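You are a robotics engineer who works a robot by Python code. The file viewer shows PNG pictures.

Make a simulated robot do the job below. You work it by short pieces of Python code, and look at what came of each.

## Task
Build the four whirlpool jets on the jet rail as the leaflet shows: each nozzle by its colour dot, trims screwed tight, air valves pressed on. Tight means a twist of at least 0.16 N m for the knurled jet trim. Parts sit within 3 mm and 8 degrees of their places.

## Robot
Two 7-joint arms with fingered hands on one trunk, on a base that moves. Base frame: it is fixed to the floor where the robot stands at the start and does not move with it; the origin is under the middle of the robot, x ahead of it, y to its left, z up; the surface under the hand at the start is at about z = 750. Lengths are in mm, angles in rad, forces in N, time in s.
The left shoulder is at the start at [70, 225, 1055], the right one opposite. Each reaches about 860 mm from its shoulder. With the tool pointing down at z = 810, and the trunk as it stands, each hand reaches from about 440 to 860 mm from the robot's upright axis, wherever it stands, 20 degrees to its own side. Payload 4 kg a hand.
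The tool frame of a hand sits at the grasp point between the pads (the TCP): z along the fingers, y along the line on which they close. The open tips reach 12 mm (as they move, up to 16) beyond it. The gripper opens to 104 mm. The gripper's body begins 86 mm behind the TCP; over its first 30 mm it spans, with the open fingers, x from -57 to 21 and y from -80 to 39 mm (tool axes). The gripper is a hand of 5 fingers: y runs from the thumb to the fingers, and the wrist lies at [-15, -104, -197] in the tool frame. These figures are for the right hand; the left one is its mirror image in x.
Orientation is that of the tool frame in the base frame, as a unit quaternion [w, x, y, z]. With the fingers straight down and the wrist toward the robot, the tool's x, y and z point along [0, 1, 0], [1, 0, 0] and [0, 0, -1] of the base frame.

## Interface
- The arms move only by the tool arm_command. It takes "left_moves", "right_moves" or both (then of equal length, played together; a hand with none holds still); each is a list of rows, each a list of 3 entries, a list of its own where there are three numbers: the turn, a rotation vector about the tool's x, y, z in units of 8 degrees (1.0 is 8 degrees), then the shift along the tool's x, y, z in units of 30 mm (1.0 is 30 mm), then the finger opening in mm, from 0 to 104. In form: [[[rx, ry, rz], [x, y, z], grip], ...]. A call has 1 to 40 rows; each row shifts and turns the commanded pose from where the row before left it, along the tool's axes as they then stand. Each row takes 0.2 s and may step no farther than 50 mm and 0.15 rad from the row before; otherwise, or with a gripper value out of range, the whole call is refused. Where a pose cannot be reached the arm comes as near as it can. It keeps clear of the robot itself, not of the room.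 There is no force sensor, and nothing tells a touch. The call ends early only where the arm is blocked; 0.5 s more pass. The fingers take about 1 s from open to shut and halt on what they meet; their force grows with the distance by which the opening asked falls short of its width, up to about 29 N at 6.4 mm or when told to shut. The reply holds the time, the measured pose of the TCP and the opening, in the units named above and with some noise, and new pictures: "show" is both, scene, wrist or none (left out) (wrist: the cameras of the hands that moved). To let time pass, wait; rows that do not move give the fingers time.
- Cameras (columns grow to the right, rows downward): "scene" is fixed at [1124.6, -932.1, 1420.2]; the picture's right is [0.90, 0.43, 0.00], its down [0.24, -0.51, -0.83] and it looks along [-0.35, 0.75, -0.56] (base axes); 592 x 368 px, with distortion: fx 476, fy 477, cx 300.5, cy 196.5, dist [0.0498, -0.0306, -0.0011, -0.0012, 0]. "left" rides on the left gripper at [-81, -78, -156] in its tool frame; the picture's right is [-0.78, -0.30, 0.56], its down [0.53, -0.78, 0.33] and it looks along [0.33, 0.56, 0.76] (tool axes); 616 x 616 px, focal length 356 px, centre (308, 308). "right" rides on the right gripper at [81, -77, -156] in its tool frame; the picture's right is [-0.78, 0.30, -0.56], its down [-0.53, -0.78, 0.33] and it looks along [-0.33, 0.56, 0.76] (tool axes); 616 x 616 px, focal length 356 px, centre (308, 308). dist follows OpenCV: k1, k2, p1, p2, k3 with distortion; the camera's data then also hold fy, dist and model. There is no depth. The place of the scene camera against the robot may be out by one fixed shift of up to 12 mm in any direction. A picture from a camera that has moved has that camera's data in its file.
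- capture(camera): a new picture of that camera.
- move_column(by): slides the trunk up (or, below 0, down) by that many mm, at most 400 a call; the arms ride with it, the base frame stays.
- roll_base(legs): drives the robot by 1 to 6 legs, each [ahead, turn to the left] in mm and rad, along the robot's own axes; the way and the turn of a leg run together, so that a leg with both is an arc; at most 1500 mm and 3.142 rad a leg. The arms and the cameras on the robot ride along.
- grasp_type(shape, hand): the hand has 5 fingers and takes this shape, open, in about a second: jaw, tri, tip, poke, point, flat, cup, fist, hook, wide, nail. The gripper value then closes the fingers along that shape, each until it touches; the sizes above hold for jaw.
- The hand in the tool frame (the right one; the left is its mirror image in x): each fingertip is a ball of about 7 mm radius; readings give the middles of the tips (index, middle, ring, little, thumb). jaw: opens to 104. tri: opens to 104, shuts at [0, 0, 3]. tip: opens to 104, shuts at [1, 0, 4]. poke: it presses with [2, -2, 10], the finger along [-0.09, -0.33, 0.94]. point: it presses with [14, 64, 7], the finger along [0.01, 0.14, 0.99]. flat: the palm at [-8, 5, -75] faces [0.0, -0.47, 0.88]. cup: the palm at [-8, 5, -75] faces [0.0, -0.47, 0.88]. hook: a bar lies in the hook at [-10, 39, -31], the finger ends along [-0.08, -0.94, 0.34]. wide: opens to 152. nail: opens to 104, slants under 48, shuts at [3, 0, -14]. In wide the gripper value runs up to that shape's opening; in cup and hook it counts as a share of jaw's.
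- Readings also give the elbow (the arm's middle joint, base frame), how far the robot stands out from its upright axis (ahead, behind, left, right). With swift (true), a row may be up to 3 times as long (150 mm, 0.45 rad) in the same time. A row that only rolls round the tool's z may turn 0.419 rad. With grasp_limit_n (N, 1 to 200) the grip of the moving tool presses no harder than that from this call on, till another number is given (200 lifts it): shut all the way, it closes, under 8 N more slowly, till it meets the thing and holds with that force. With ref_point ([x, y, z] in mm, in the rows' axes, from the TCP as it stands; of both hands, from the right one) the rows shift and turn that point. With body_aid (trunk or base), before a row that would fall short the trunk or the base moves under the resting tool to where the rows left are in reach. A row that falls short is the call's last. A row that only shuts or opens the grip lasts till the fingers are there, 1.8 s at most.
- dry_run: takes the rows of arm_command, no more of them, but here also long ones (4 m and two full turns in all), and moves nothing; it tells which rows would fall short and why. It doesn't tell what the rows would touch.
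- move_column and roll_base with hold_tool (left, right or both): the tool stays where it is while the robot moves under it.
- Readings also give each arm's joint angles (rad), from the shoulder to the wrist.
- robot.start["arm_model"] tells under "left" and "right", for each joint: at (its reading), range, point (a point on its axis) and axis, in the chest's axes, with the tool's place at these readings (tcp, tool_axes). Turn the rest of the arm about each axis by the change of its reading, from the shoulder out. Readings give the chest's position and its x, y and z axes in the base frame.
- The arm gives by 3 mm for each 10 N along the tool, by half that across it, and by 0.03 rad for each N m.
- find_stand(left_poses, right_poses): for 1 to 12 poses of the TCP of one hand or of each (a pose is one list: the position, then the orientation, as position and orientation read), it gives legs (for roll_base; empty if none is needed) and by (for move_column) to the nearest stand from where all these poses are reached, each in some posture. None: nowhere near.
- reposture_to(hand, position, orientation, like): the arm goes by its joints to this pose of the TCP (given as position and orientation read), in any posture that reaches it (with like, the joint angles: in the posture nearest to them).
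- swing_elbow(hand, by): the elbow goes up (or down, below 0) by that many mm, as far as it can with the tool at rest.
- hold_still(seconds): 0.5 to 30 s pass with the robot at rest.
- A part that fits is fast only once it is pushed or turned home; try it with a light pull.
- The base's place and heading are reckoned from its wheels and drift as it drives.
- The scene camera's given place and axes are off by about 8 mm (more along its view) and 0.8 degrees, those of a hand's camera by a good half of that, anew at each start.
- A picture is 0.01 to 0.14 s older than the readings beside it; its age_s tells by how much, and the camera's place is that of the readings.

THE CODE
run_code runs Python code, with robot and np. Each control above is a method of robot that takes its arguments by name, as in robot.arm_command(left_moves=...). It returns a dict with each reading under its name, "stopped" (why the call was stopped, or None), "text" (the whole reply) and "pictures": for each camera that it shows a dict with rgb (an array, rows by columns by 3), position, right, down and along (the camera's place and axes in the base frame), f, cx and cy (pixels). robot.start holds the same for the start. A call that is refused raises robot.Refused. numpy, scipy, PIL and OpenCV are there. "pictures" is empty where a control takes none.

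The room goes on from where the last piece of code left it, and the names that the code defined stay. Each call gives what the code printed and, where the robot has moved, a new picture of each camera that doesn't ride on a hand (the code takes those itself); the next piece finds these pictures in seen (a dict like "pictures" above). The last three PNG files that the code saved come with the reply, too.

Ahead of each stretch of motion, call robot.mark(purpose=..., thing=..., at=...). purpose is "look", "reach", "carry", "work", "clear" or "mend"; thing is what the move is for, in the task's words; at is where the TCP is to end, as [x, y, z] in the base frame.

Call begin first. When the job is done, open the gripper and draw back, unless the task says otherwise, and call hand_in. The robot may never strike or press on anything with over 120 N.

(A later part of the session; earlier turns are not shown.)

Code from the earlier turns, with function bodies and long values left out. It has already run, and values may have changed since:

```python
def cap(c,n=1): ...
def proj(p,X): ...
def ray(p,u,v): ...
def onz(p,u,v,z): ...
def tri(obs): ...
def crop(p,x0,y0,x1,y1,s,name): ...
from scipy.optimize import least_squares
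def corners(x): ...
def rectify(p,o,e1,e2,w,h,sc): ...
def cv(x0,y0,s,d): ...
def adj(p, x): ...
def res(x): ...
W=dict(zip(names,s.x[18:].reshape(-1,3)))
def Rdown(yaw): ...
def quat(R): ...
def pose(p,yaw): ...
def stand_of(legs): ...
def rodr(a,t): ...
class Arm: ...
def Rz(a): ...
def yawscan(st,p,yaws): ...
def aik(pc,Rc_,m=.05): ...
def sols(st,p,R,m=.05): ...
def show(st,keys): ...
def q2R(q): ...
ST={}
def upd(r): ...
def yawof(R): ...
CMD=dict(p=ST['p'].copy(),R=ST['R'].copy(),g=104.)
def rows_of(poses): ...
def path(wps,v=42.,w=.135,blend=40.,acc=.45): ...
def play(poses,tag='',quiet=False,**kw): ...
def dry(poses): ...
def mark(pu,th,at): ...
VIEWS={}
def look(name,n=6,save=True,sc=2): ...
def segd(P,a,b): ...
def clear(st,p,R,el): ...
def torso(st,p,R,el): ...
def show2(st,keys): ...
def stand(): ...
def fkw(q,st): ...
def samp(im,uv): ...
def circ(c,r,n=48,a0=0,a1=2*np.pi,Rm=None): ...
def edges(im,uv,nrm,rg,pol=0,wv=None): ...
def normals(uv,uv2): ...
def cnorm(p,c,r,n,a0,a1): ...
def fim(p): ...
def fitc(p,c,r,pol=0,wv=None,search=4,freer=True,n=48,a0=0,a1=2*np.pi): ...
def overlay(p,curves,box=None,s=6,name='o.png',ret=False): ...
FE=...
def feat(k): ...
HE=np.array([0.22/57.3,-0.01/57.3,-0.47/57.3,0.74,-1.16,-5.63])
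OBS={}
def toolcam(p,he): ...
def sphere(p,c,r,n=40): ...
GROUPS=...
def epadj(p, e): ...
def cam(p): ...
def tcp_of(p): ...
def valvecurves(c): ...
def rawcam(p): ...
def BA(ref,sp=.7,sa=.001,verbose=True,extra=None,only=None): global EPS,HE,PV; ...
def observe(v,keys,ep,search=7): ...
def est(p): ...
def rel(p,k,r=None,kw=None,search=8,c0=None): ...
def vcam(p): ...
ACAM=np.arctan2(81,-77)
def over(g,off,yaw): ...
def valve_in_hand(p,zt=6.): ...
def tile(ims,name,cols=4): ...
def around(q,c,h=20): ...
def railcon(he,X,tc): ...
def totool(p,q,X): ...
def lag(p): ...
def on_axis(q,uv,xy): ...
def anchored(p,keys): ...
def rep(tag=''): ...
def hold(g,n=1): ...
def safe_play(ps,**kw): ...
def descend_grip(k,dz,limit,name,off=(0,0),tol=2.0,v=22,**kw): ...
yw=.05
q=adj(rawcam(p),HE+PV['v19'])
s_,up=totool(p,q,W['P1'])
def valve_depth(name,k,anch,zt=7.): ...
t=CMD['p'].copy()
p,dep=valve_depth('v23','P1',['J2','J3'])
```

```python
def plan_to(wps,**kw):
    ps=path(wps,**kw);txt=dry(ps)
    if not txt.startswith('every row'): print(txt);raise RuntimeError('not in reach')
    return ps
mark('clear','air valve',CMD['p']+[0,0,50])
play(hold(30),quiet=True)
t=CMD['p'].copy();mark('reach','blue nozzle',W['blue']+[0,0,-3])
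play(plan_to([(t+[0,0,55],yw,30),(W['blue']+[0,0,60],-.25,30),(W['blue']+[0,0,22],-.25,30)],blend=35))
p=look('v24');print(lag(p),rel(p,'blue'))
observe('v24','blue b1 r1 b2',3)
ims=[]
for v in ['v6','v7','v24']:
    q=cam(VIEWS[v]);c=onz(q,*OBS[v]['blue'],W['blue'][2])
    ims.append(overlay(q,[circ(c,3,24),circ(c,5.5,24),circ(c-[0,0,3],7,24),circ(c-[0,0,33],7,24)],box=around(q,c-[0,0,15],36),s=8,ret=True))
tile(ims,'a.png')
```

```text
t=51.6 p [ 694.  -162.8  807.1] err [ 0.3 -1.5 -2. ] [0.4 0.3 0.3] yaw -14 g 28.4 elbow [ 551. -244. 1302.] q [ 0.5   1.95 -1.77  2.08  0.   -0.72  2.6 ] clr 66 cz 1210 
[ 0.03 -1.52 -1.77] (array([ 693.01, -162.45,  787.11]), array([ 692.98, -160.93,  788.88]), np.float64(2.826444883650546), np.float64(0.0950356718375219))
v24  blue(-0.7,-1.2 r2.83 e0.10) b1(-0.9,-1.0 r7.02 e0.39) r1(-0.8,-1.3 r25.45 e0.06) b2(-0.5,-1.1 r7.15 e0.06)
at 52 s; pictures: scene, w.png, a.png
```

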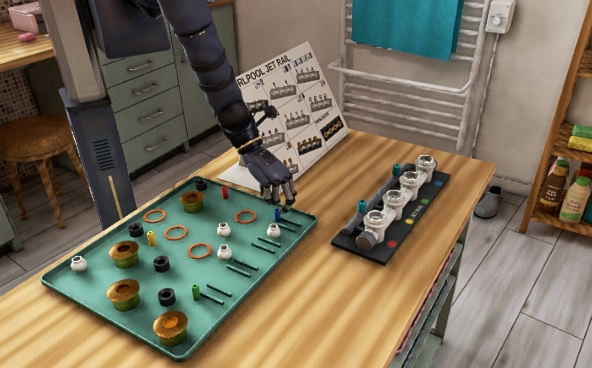

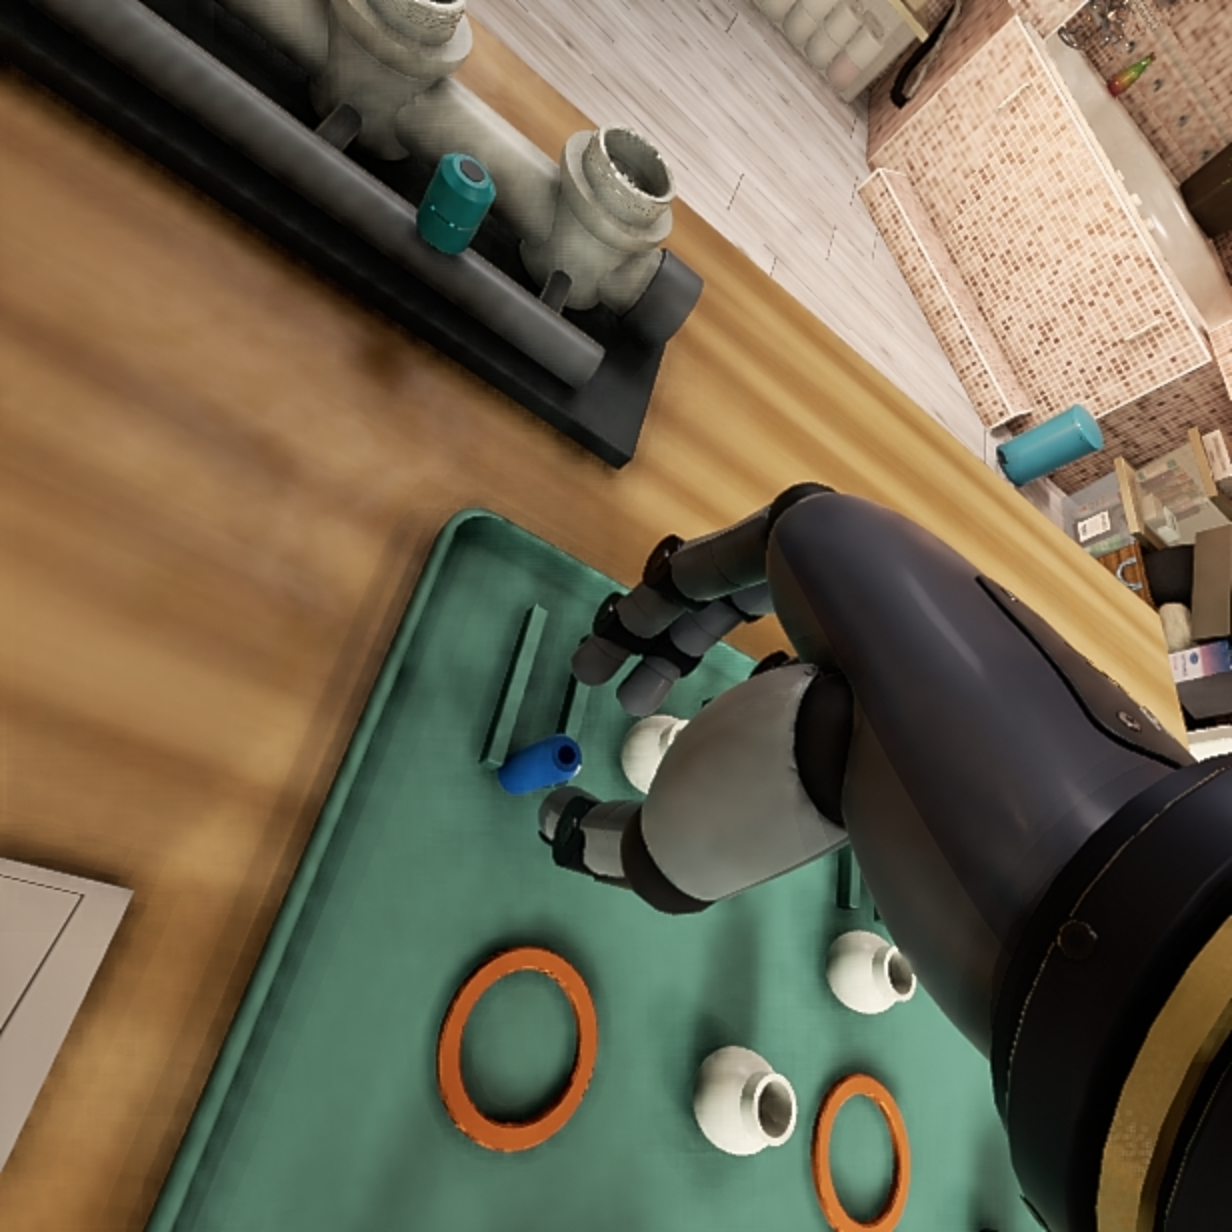

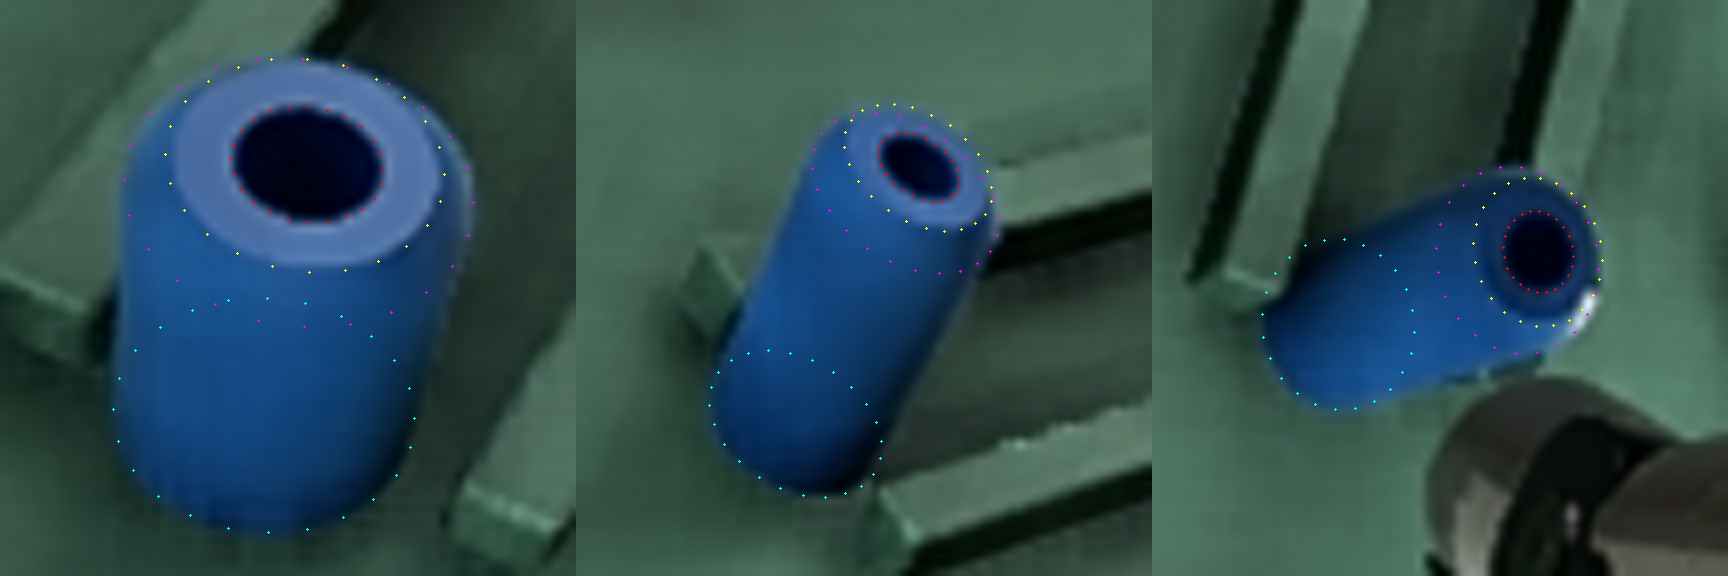

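```python
del OBS['v24']['b1']
dN=descend_grip('blue',-3.5,8,'v25',off=(1.5,.7))
NCOL={'blue':[.3,.6,-1],'green':[.3,-.9,.6],'yellow':[-.7,-.5,.5],'red':[-1,.5,.4]}
def nozzle_in_hand(p,k,zt,show=None):
    q=vcam(p);r0,kw=feat(k);c,r,e=fitc(q,[1.5,.7,zt],2.9,search=8,**kw)
    c2,r2,e2=fitc(q,c-[0,0,33],7,search=3,freer=False,wv=NCOL[k],a0=ACAM-1.3,a1=ACAM+.7,n=20);print('top',c,'r %.2f e %.2f'%(r,e),'bottom',c2,'e %.2f'%e2)
    if show: overlay(q,[circ(c,3,24),circ(c2,7,36)],box=[235,325,345,420],s=9,name=show)
    return c,c2
nozzle_in_hand(VIEWS['v25a'],'blue',dN[2]);nozzle_in_hand(VIEWS['v25b'],'blue',dN[2],'b.png')
```

```text
part in tool frame [ 2.04 -0.16  2.51] r 2.84 e 0.10 lag [ 0.26  0.37 -0.78]
 t=53.8 p [ 692.3 -160.5  784.5] err [ 0.9  0.7 -0.9] [0.4 0.3 0.4] yaw -14 g 3.9 elbow [ 561. -242. 1281.] q [ 0.52  1.88 -1.81  2.03 -0.04 -0.75  2.65] clr 52 cz 1210 
[[8.8, 5.6, 3.2], [-8.9, 10.0, 5.5], [-25.3, -7.0, -57.3], [-37.1, -8.9, -62.9], [1.2, -11.6, 3.0]]
top [ 2.04 -0.16  2.51] r 2.84 e 0.10 bottom [  1.28  -1.64 -30.49] e 0.35
top [ 0.93 -1.74  2.51] r 2.81 e 0.09 bottom [ -0.68  -2.29 -30.49] e 0.22
at 54 s; pictures: scene, a.png, b.png
```

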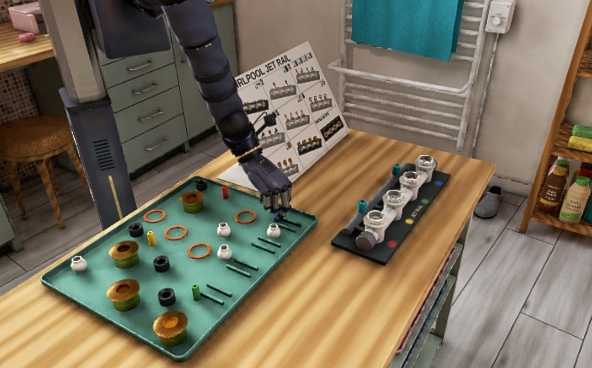

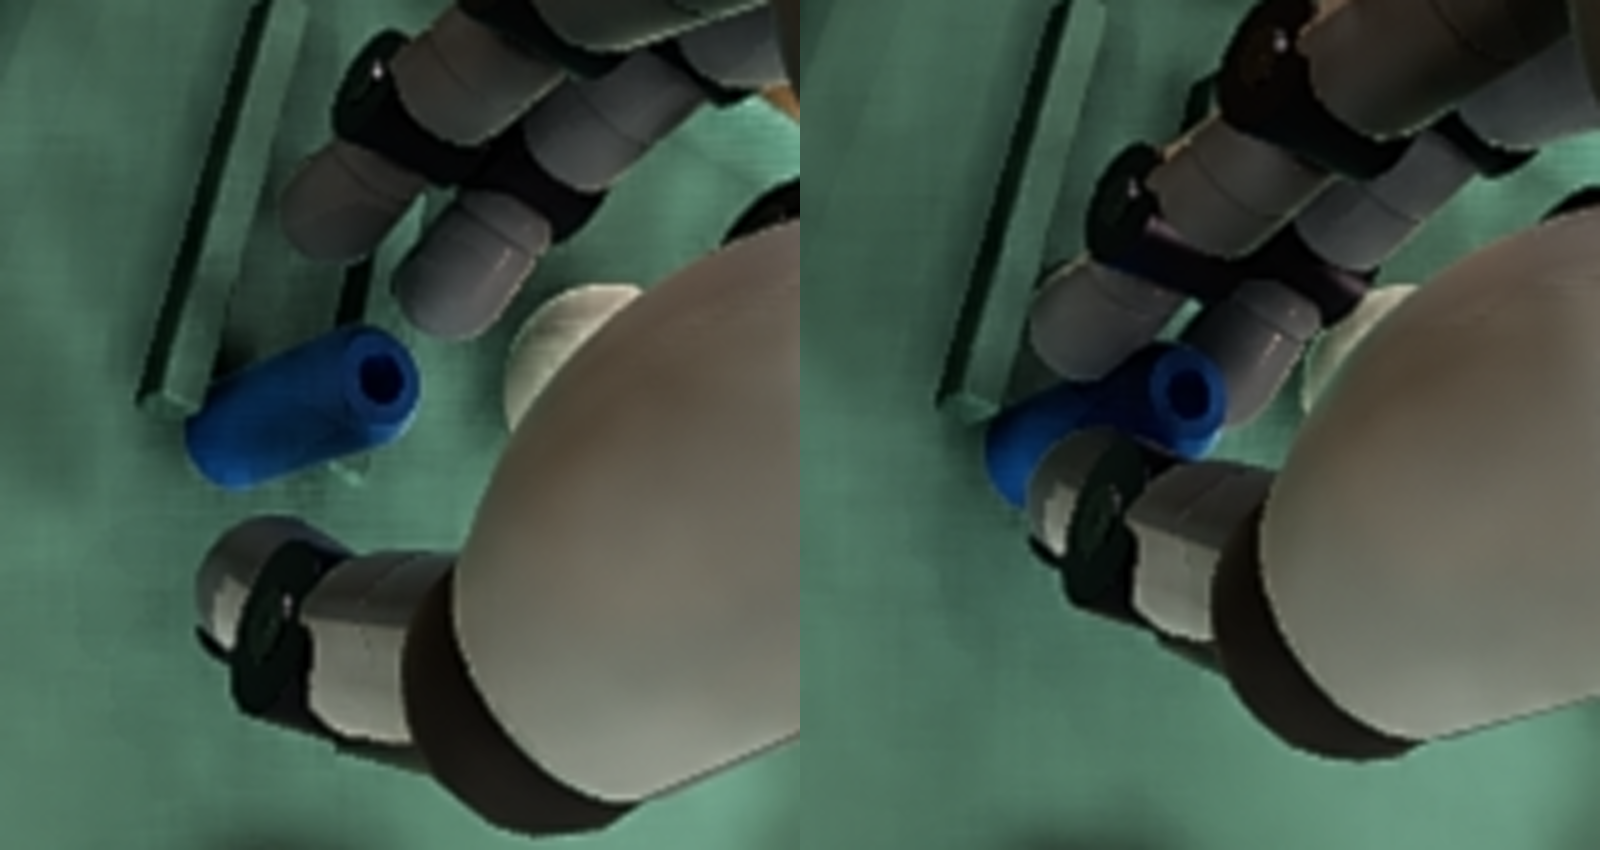

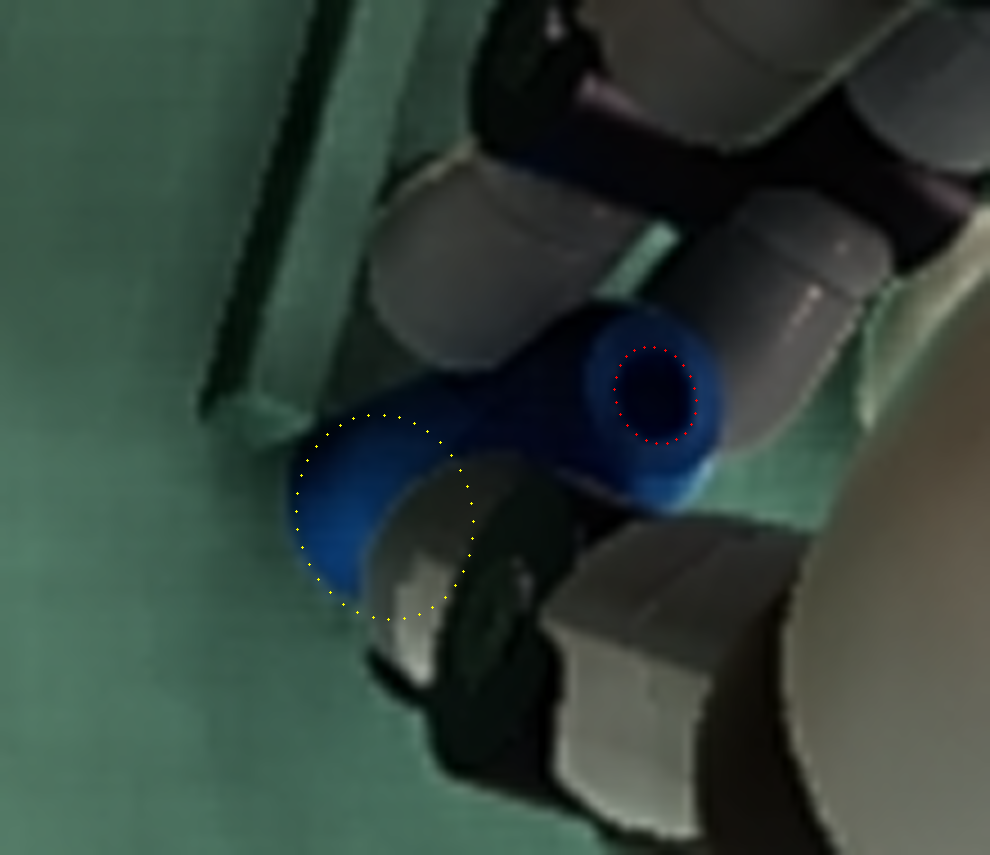

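```python
t=CMD['p'].copy();yw=.15;tg=over(W['J4'],[0,-1.5,-30.5],yw);mark('carry','blue nozzle',tg-[0,0,18])
ps=path([(t+[0,0,85],-.25,0),([850,-70,895],0,0),(tg+[0,0,50],yw,0),(tg+[0,0,30],yw,0)],blend=40)
print(len(ps),dry(ps))
```

```text
14 every row is in reach
right fingertips at the last pose, as now bent (base frame): [[966.0, 158.0, 879.0], [972.0, 141.0, 878.0], [958.0, 122.0, 940.0], [959.0, 111.0, 946.0], [949.0, 147.0, 880.0]]
at 54 s; pictures: scene
```

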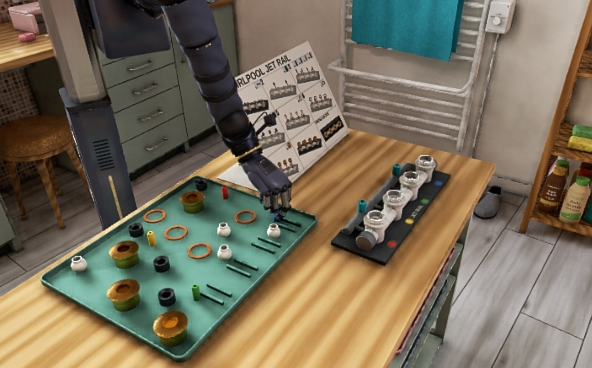

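```python
play(plan_to([(t+[0,0,85],-.25,0),([850,-70,890],0,0),(tg+[-3,-6,42],yw,0),(tg+[0,0,20],yw,0)],blend=40))
p=look('v26');print(lag(p))
def chroma(q):
    q=dict(q);f=fim(q);q['fim']=255*f/(f.sum(-1,keepdims=True)+25);return q
def nozzle_in_hand(p,k,zt,show=None):
    q=vcam(p);r0,kw=feat(k);c,r,e=fitc(q,[1.5,0,zt],2.9,search=9,**kw)
    c2,r2,e2=fitc(chroma(q),c-[0,0,33],7.1,search=5,freer=False,wv=NCOL[k],a0=ACAM-1.3,a1=ACAM+.7,n=20);print('top',c,'r %.2f e %.2f'%(r,e),'bottom',c2,'e %.2f'%e2)
    if show: overlay(q,[circ(c,3,24),circ(c2,7,36)],box=[235,325,345,420],s=9,name=show)
    return c,c2
nozzle_in_hand(VIEWS['v25a'],'blue',dN[2]);c1,c2=nozzle_in_hand(p,'blue',dN[2])
def jetcurves(c): c=np.array(c);return [circ(c,15.8,60),circ(c-[0,0,12],7.7,36),circ(c-[0,0,12],26,90)]
q=cam(p);overlay(q,jetcurves(W['J4']),box=[200,320,340,440],s=9,name='a.png')
```

```text
t=57.5 p [962.5 150.7 873.3] err [1.8 2.2 1. ] [0.1 0.2 0.2] yaw 9 g 4.3 elbow [ 623.  -81. 1080.] q [ 0.66  1.04 -0.49  1.07  0.7  -1.05  0.71] clr 57 cz 1210 
[1.21 1.24 1.2 ]
top [ 2.04 -0.16  2.51] r 2.84 e 0.10 bottom [  1.85  -1.73 -30.49] e 0.52
top [ 2.   -2.43  2.51] r 2.88 e 0.08 bottom [  0.27  -2.83 -30.49] e 0.06
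at 57 s; pictures: scene, w.png, a.png
```

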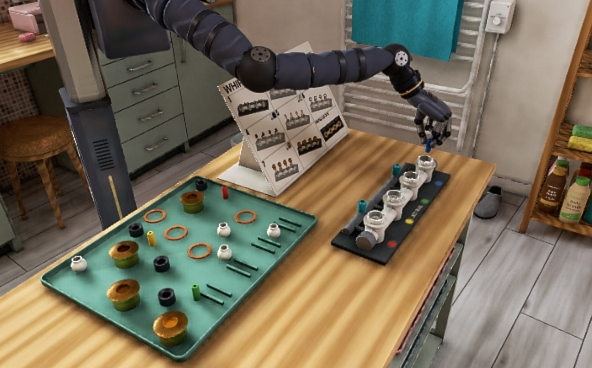

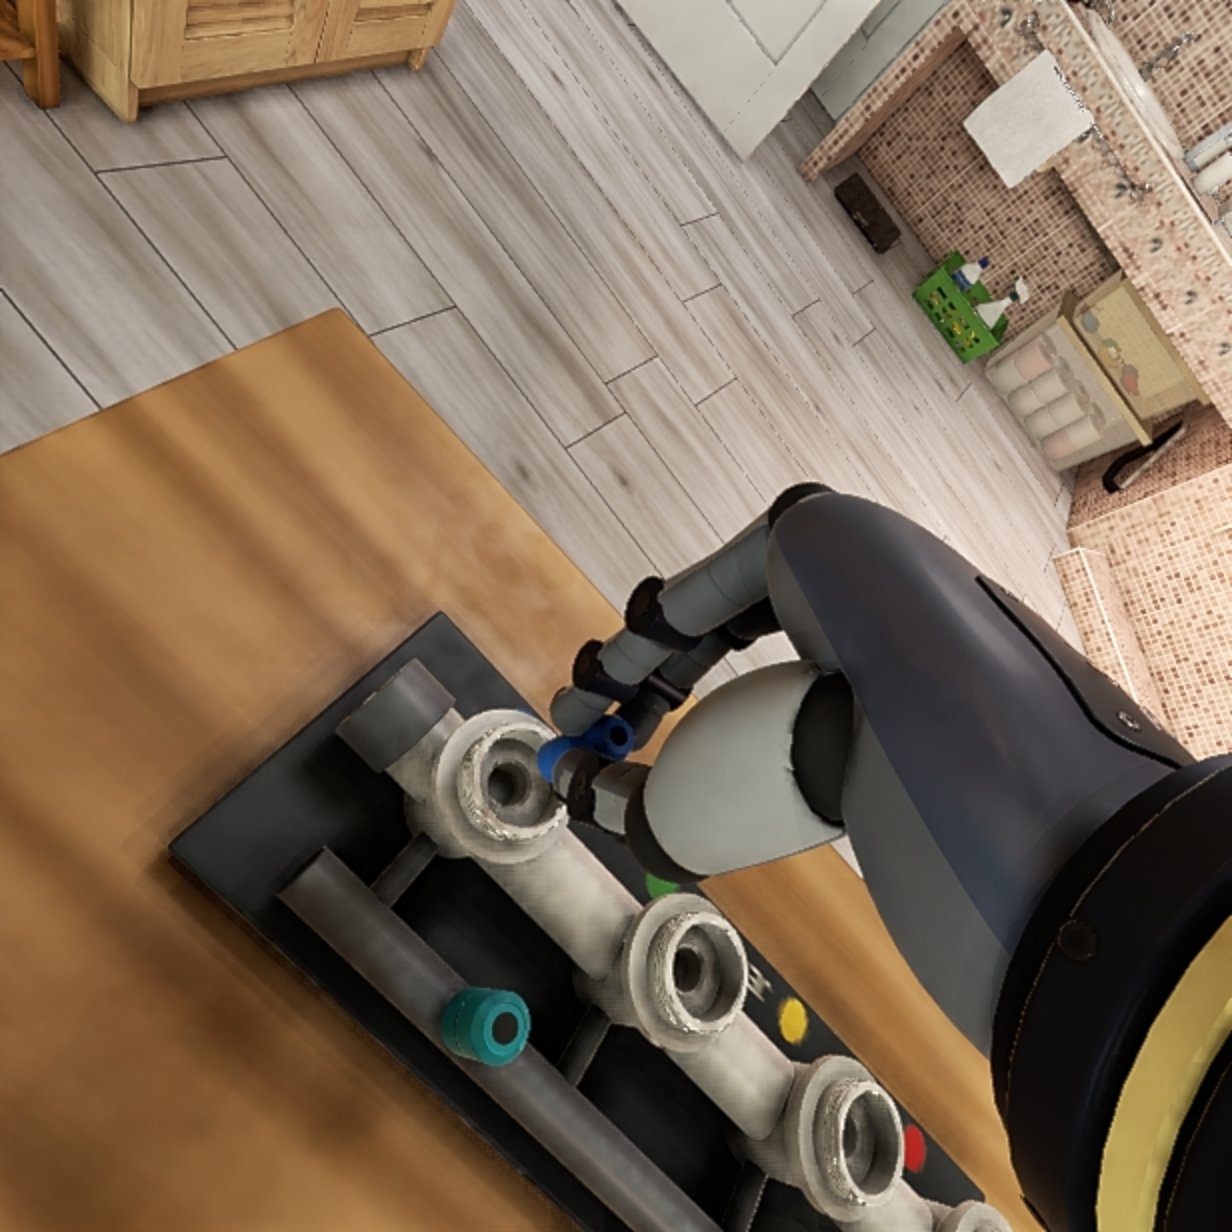

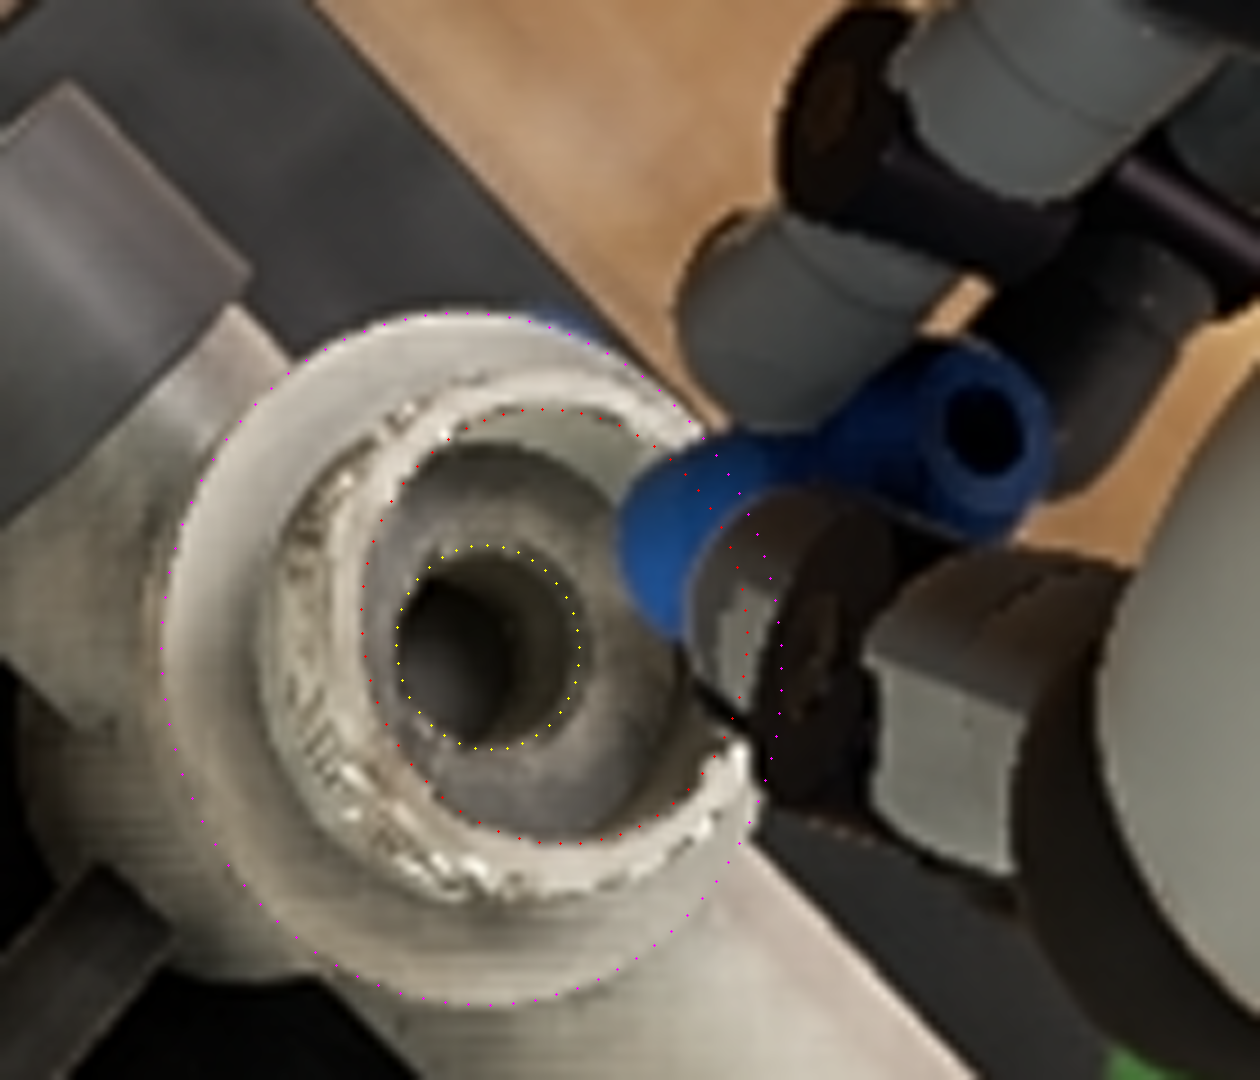

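```python
W['V1']=W['P1']+[0,0,15];W['V2']=W['P2']+[0,0,15];FE['V']=(4.35,dict(wv=[0,.7,.7]));FE['J']=(15.8,dict(pol=1));GROUPS.append(['V1','V2'])
observe('v26','J4 J3 J2 V2',3,search=4);observe('v24','V1 J1',3,search=4)
def railcon(he,X,tc):
    r=[];J1,J4=X['J1'],X['J4'];d=(J4-J1)/3
    for i,k in((1,'J2'),(2,'J3')): r+=list((X[k]-J1-i*d)[:2]/.1)
    r+=list((X['P2']-X['P1']-2*d)[:2]/.1)
    for a in '12': r+=list((X['V'+a]-X['P'+a])[:2]/.2)
    return np.array(r)
BA(3,extra=railcon,verbose=False);print({k:W[k].round(1) for k in 'J1 J2 J3 J4 P1 P2 V1 V2 blue'.split()},PV['v26'][3:])
def pnp(v):
    p=VIEWS[v];r0=rawcam(p);X=np.array([W[k] for k in OBS[v]]);U=np.array(list(OBS[v].values()))
    f=lambda x:np.r_[((proj(adj(r0,HE+x),X)-U)/.25).ravel(),x[:3]/.001,x[3:]/.7]
    s=least_squares(f,np.zeros(6),x_scale=[.001]*3+[1]*3);print('pnp',s.x[3:],'res px',(s.fun[:-6]*.25).round(1))
    q=adj(r0,HE+s.x);q['rgb']=p['rgb'];q['fim']=fim(p);return q
q=pnp('v26');s_,up=totool(p,q,W['J4']-[0,0,12]);c1,c2=nozzle_in_hand(p,'blue',2.5);print(s_,up)
```

```text
v26  J4(0.2,-0.0 r16.20 e0.18) J3(-0.1,-0.1 r15.70 e0.15) J2(-0.2,-0.2 r15.63 e0.09) V2(0.4,-0.0 r4.36 e0.07)
v24  V1(-2.1,-1.0 r4.42 e0.10) J1(-2.0,-0.8 r15.55 e0.25)
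cost 27.7 HE [ 0.2   0.08 -0.34  2.39  2.47 -8.97] sd [0.07 0.08 0.07 0.81 0.73 1.46] 
epochs [-1.3  -1.3  -0.   -0.24 -1.76 -0.06 -0.43 -1.53 -0.12] tip res [ 1.1  0.2  1.3  0.9  1.5  1.1  1.  -0.   0.4  0.3  1.1  1.1  2.3  0.9]
{'J1': array([ 919.9, -138.2,  821.5]), 'J2': array([933.7, -43.1, 821.5]), 'J3': array([947.5,  51.9, 821.4]), 'J4': array([961.4, 147. , 821.5]), 'P1': array([871.2, -82.4, 796. ]), 'P2': array([898.8, 107.7, 795.9]), 'V1': array([871.2, -82.5, 810.8]), 'V2': array([899. , 107.7, 810.8]), 'blue': array([ 693.7, -161.8,  787. ])} [-0.06  0.1   0.02]
pnp [-0.05  0.08  0.02] res px [-0.   0.1  0.1 -0.1  0.  -0.1 -0.1  0.1]
top [ 2.17 -2.37  2.5 ] r 2.88 e 0.08 bottom [  0.48  -2.78 -30.5 ] e 0.06
[ -0.8   -2.94 -63.93] [-0.  0.  1.]
at 57 s; pictures: none, as the robot has not moved
```

```python
t=CMD['p']+Rz(yw)@[-1.3,-.15,0];l0=lag(p)
play([(t-[0,0,z],CMD['R'],0) for z in (7,18,27,32,36,39)])
p=look('v27',save=False);print(lag(p),l0);nozzle_in_hand(p,'blue',2.5)
crop(p,215,320,345,420,9,'a.png')
```

```text
t=58.9 p [960.7 147.1 834.4] err [ 1.3 -1.1  1.1] [ 0.4 -0.1  0.2] yaw 9 g 3.3 elbow [ 622.  -73. 1067.] q [ 0.61  1.   -0.5   1.01  0.67 -0.96  0.72] clr 48 cz 1210 
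[ 0.74 -0.93  1.57] [1.21 1.24 1.2 ]
top [ 1.75 -2.4   2.5 ] r 2.60 e 0.24 bottom [  3.84  -2.73 -30.5 ] e 0.12
at 59 s; pictures: scene, a.png
```

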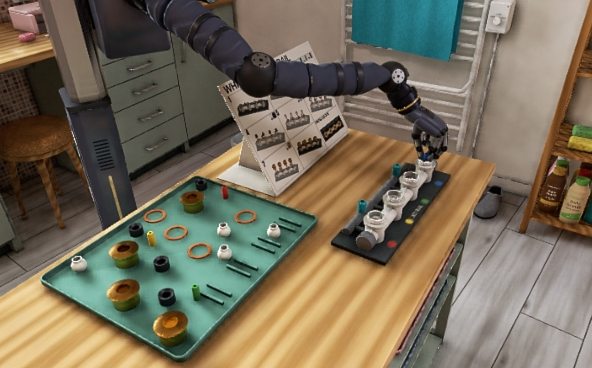

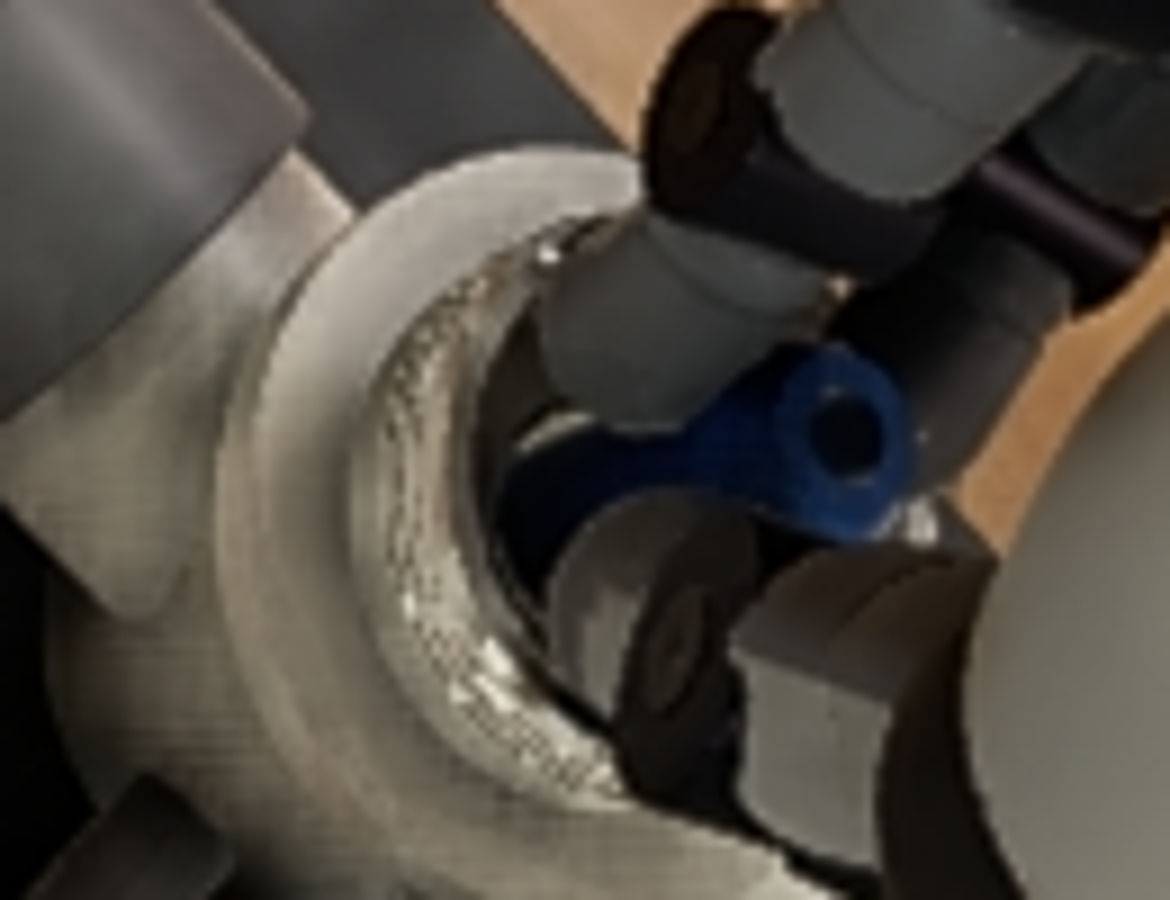

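```python
mark('clear','blue nozzle',CMD['p']+[0,0,40])
play(hold(26))
p=look('v28',save=False)
def top_on_axis(p,k,J,anch,z0,r=2.9,search=12):
    q,d=anchored(p,anch);r0,kw=feat(k);c,r,e=fitc(q,np.r_[W[J][:2],z0],r,search=search,**kw);z,res=on_axis(q,proj(q,c)[0],W[J]);print(k,'top over rim %.1f'%(z-W[J][2]),'side',res,'r %.2f e %.2f'%(r,e),'anchor',d);return z
top_on_axis(p,'blue','J4',['V2','J3'],832)
crop(p,215,320,345,420,9,'a.png')
```

```text
t=60.8 p [960.4 146.7 833.9] err [ 1.  -1.5  0.6] [ 0.2 -0.1  0.2] yaw 9 g 25.5 elbow [ 616.  -77. 1067.] q [ 0.61  1.   -0.5   1.01  0.67 -0.96  0.72] clr 47 cz 1210 
blue top over rim 10.2 side [0.07 0.1 ] r 2.75 e 0.15 anchor [-0.2   0.82  0.  ]
at 61 s; pictures: scene, a.png
```

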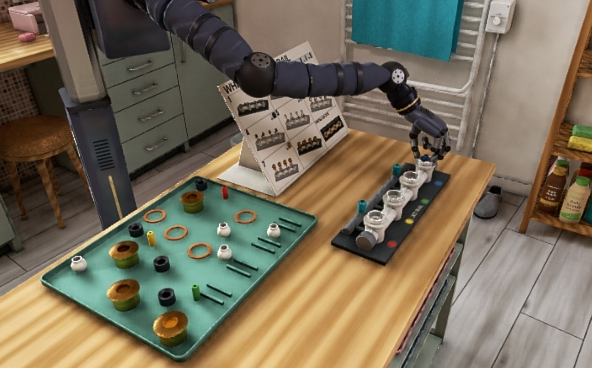

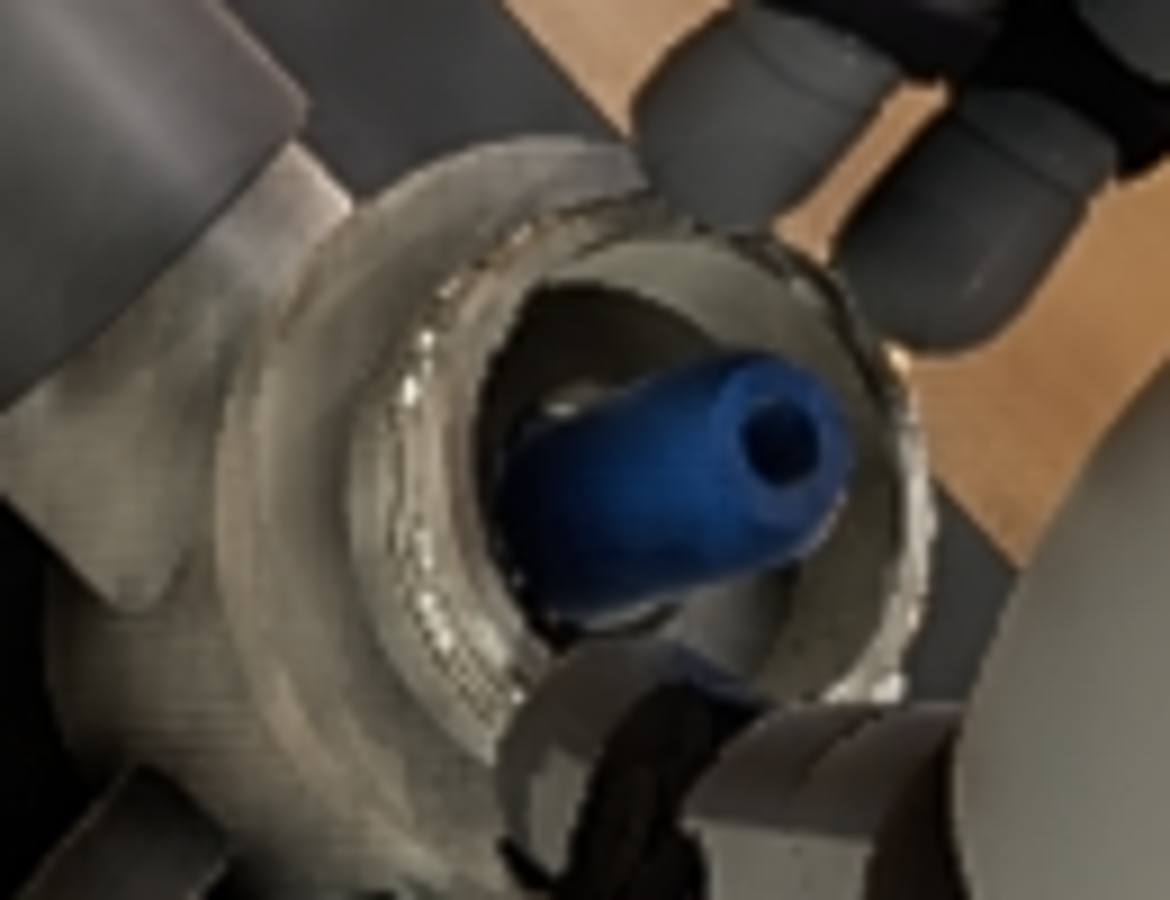

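```python
ims=[]
for v,J in [('v26','J4'),('v11','J4'),('v19','J2')]:
    q=pnp(v);q['rgb']=np.clip(255*(q['rgb']/255.)**.55,0,255).astype(np.uint8);c=W[J]
    ims.append(overlay(q,[circ(c-[0,0,12],7.7,36),circ(c-[0,0,24],7.4,36)],box=around(q,c-[0,0,14],20),s=14,ret=True))
for v in ['v7','v24','v25a']:
    q=cam(VIEWS[v]);c=fitc(q,W['blue'],2.9,search=5,wv=[.5,.6,.6])[0]
    ims.append(overlay(q,[circ(c-[0,0,33],7,36),circ(c-[0,0,35],7,36)],box=around(q,c-[0,0,30],20),s=14,ret=True))
tile(ims,'a.png',3)
```

```text
pnp [-0.05  0.08  0.02] res px [-0.   0.1  0.1 -0.1  0.  -0.1 -0.1  0.1]
pnp [ 0.47 -0.17 -0.07] res px [ 0.2 -0.3  0.   0.1 -0.1  0.1]
pnp [-0.28  0.31  0.44] res px [-0.1  0.3  0.  -0.2  0.  -0.1]
at 61 s; pictures: a.png
```

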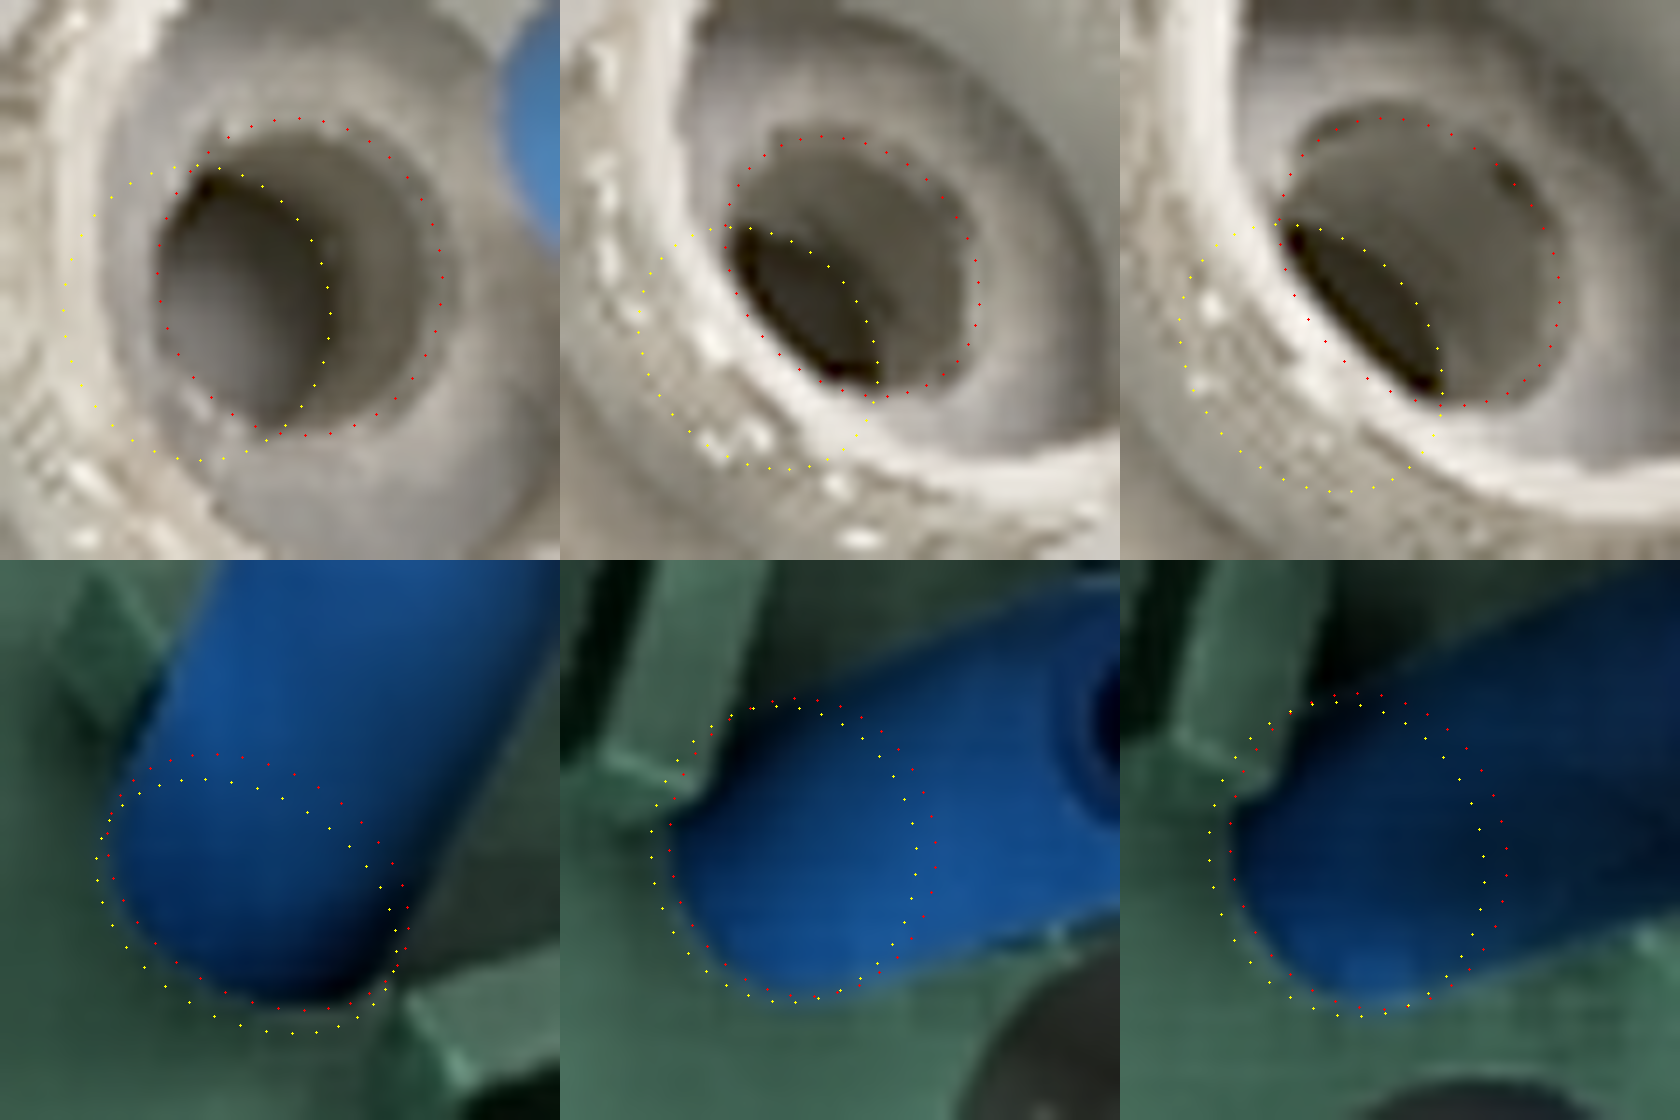

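```python
t=CMD['p'].copy();mark('reach','green nozzle',W['green']+[0,0,-3])
play(plan_to([(t+[0,0,50],yw,26),([820,-170,880],-.3,28),(W['green']+[0,0,65],-.75,30),(W['green']+[0,0,22],-.75,30)],blend=40))
p=look('v29',save=False);print(lag(p),rel(p,'green'))
dN=descend_grip('green',-4,8,'v30',off=(1.5,0))
nozzle_in_hand(VIEWS['v30b'],'green',dN[2],'b.png')
```

```text
t=65.1 p [ 665.8 -443.1  806.2] err [ 0.4 -1.2 -2.8] [0.5 0.1 0.4] yaw -43 g 27.5 elbow [ 449. -315. 1276.] q [ 1.1   2.21 -2.44  1.54  0.13 -0.27  2.56] clr 200 cz 1208 
[ 0.59 -0.66 -2.62] (array([ 665.31, -442.  ,  787.  ]), array([ 664.73, -441.34,  789.63]), np.float64(2.8215853963485347), np.float64(0.06695891755062354))
part in tool frame [0.83 0.34 2.98] r 2.83 e 0.08 lag [ 0.54 -0.85 -1.61]
 t=67.7 p [ 664.6 -441.1  784.5] err [ 1.  -0.8 -1.1] [0.5 0.1 0.4] yaw -43 g 5.1 elbow [ 450. -320. 1259.] q [ 1.2   2.19 -2.51  1.5   0.11 -0.29  2.55] clr 198 cz 1208 
[[8.9, 8.3, 3.9], [-9.6, 8.6, 4.1], [-24.9, -8.1, -60.6], [-35.6, -7.1, -67.6], [0.1, -11.8, 3.2]]
top [ 1.54 -0.53  2.98] r 2.82 e 0.08 bottom [  1.68  -1.02 -30.02] e 0.07
at 68 s; pictures: scene, a.png, b.png
```

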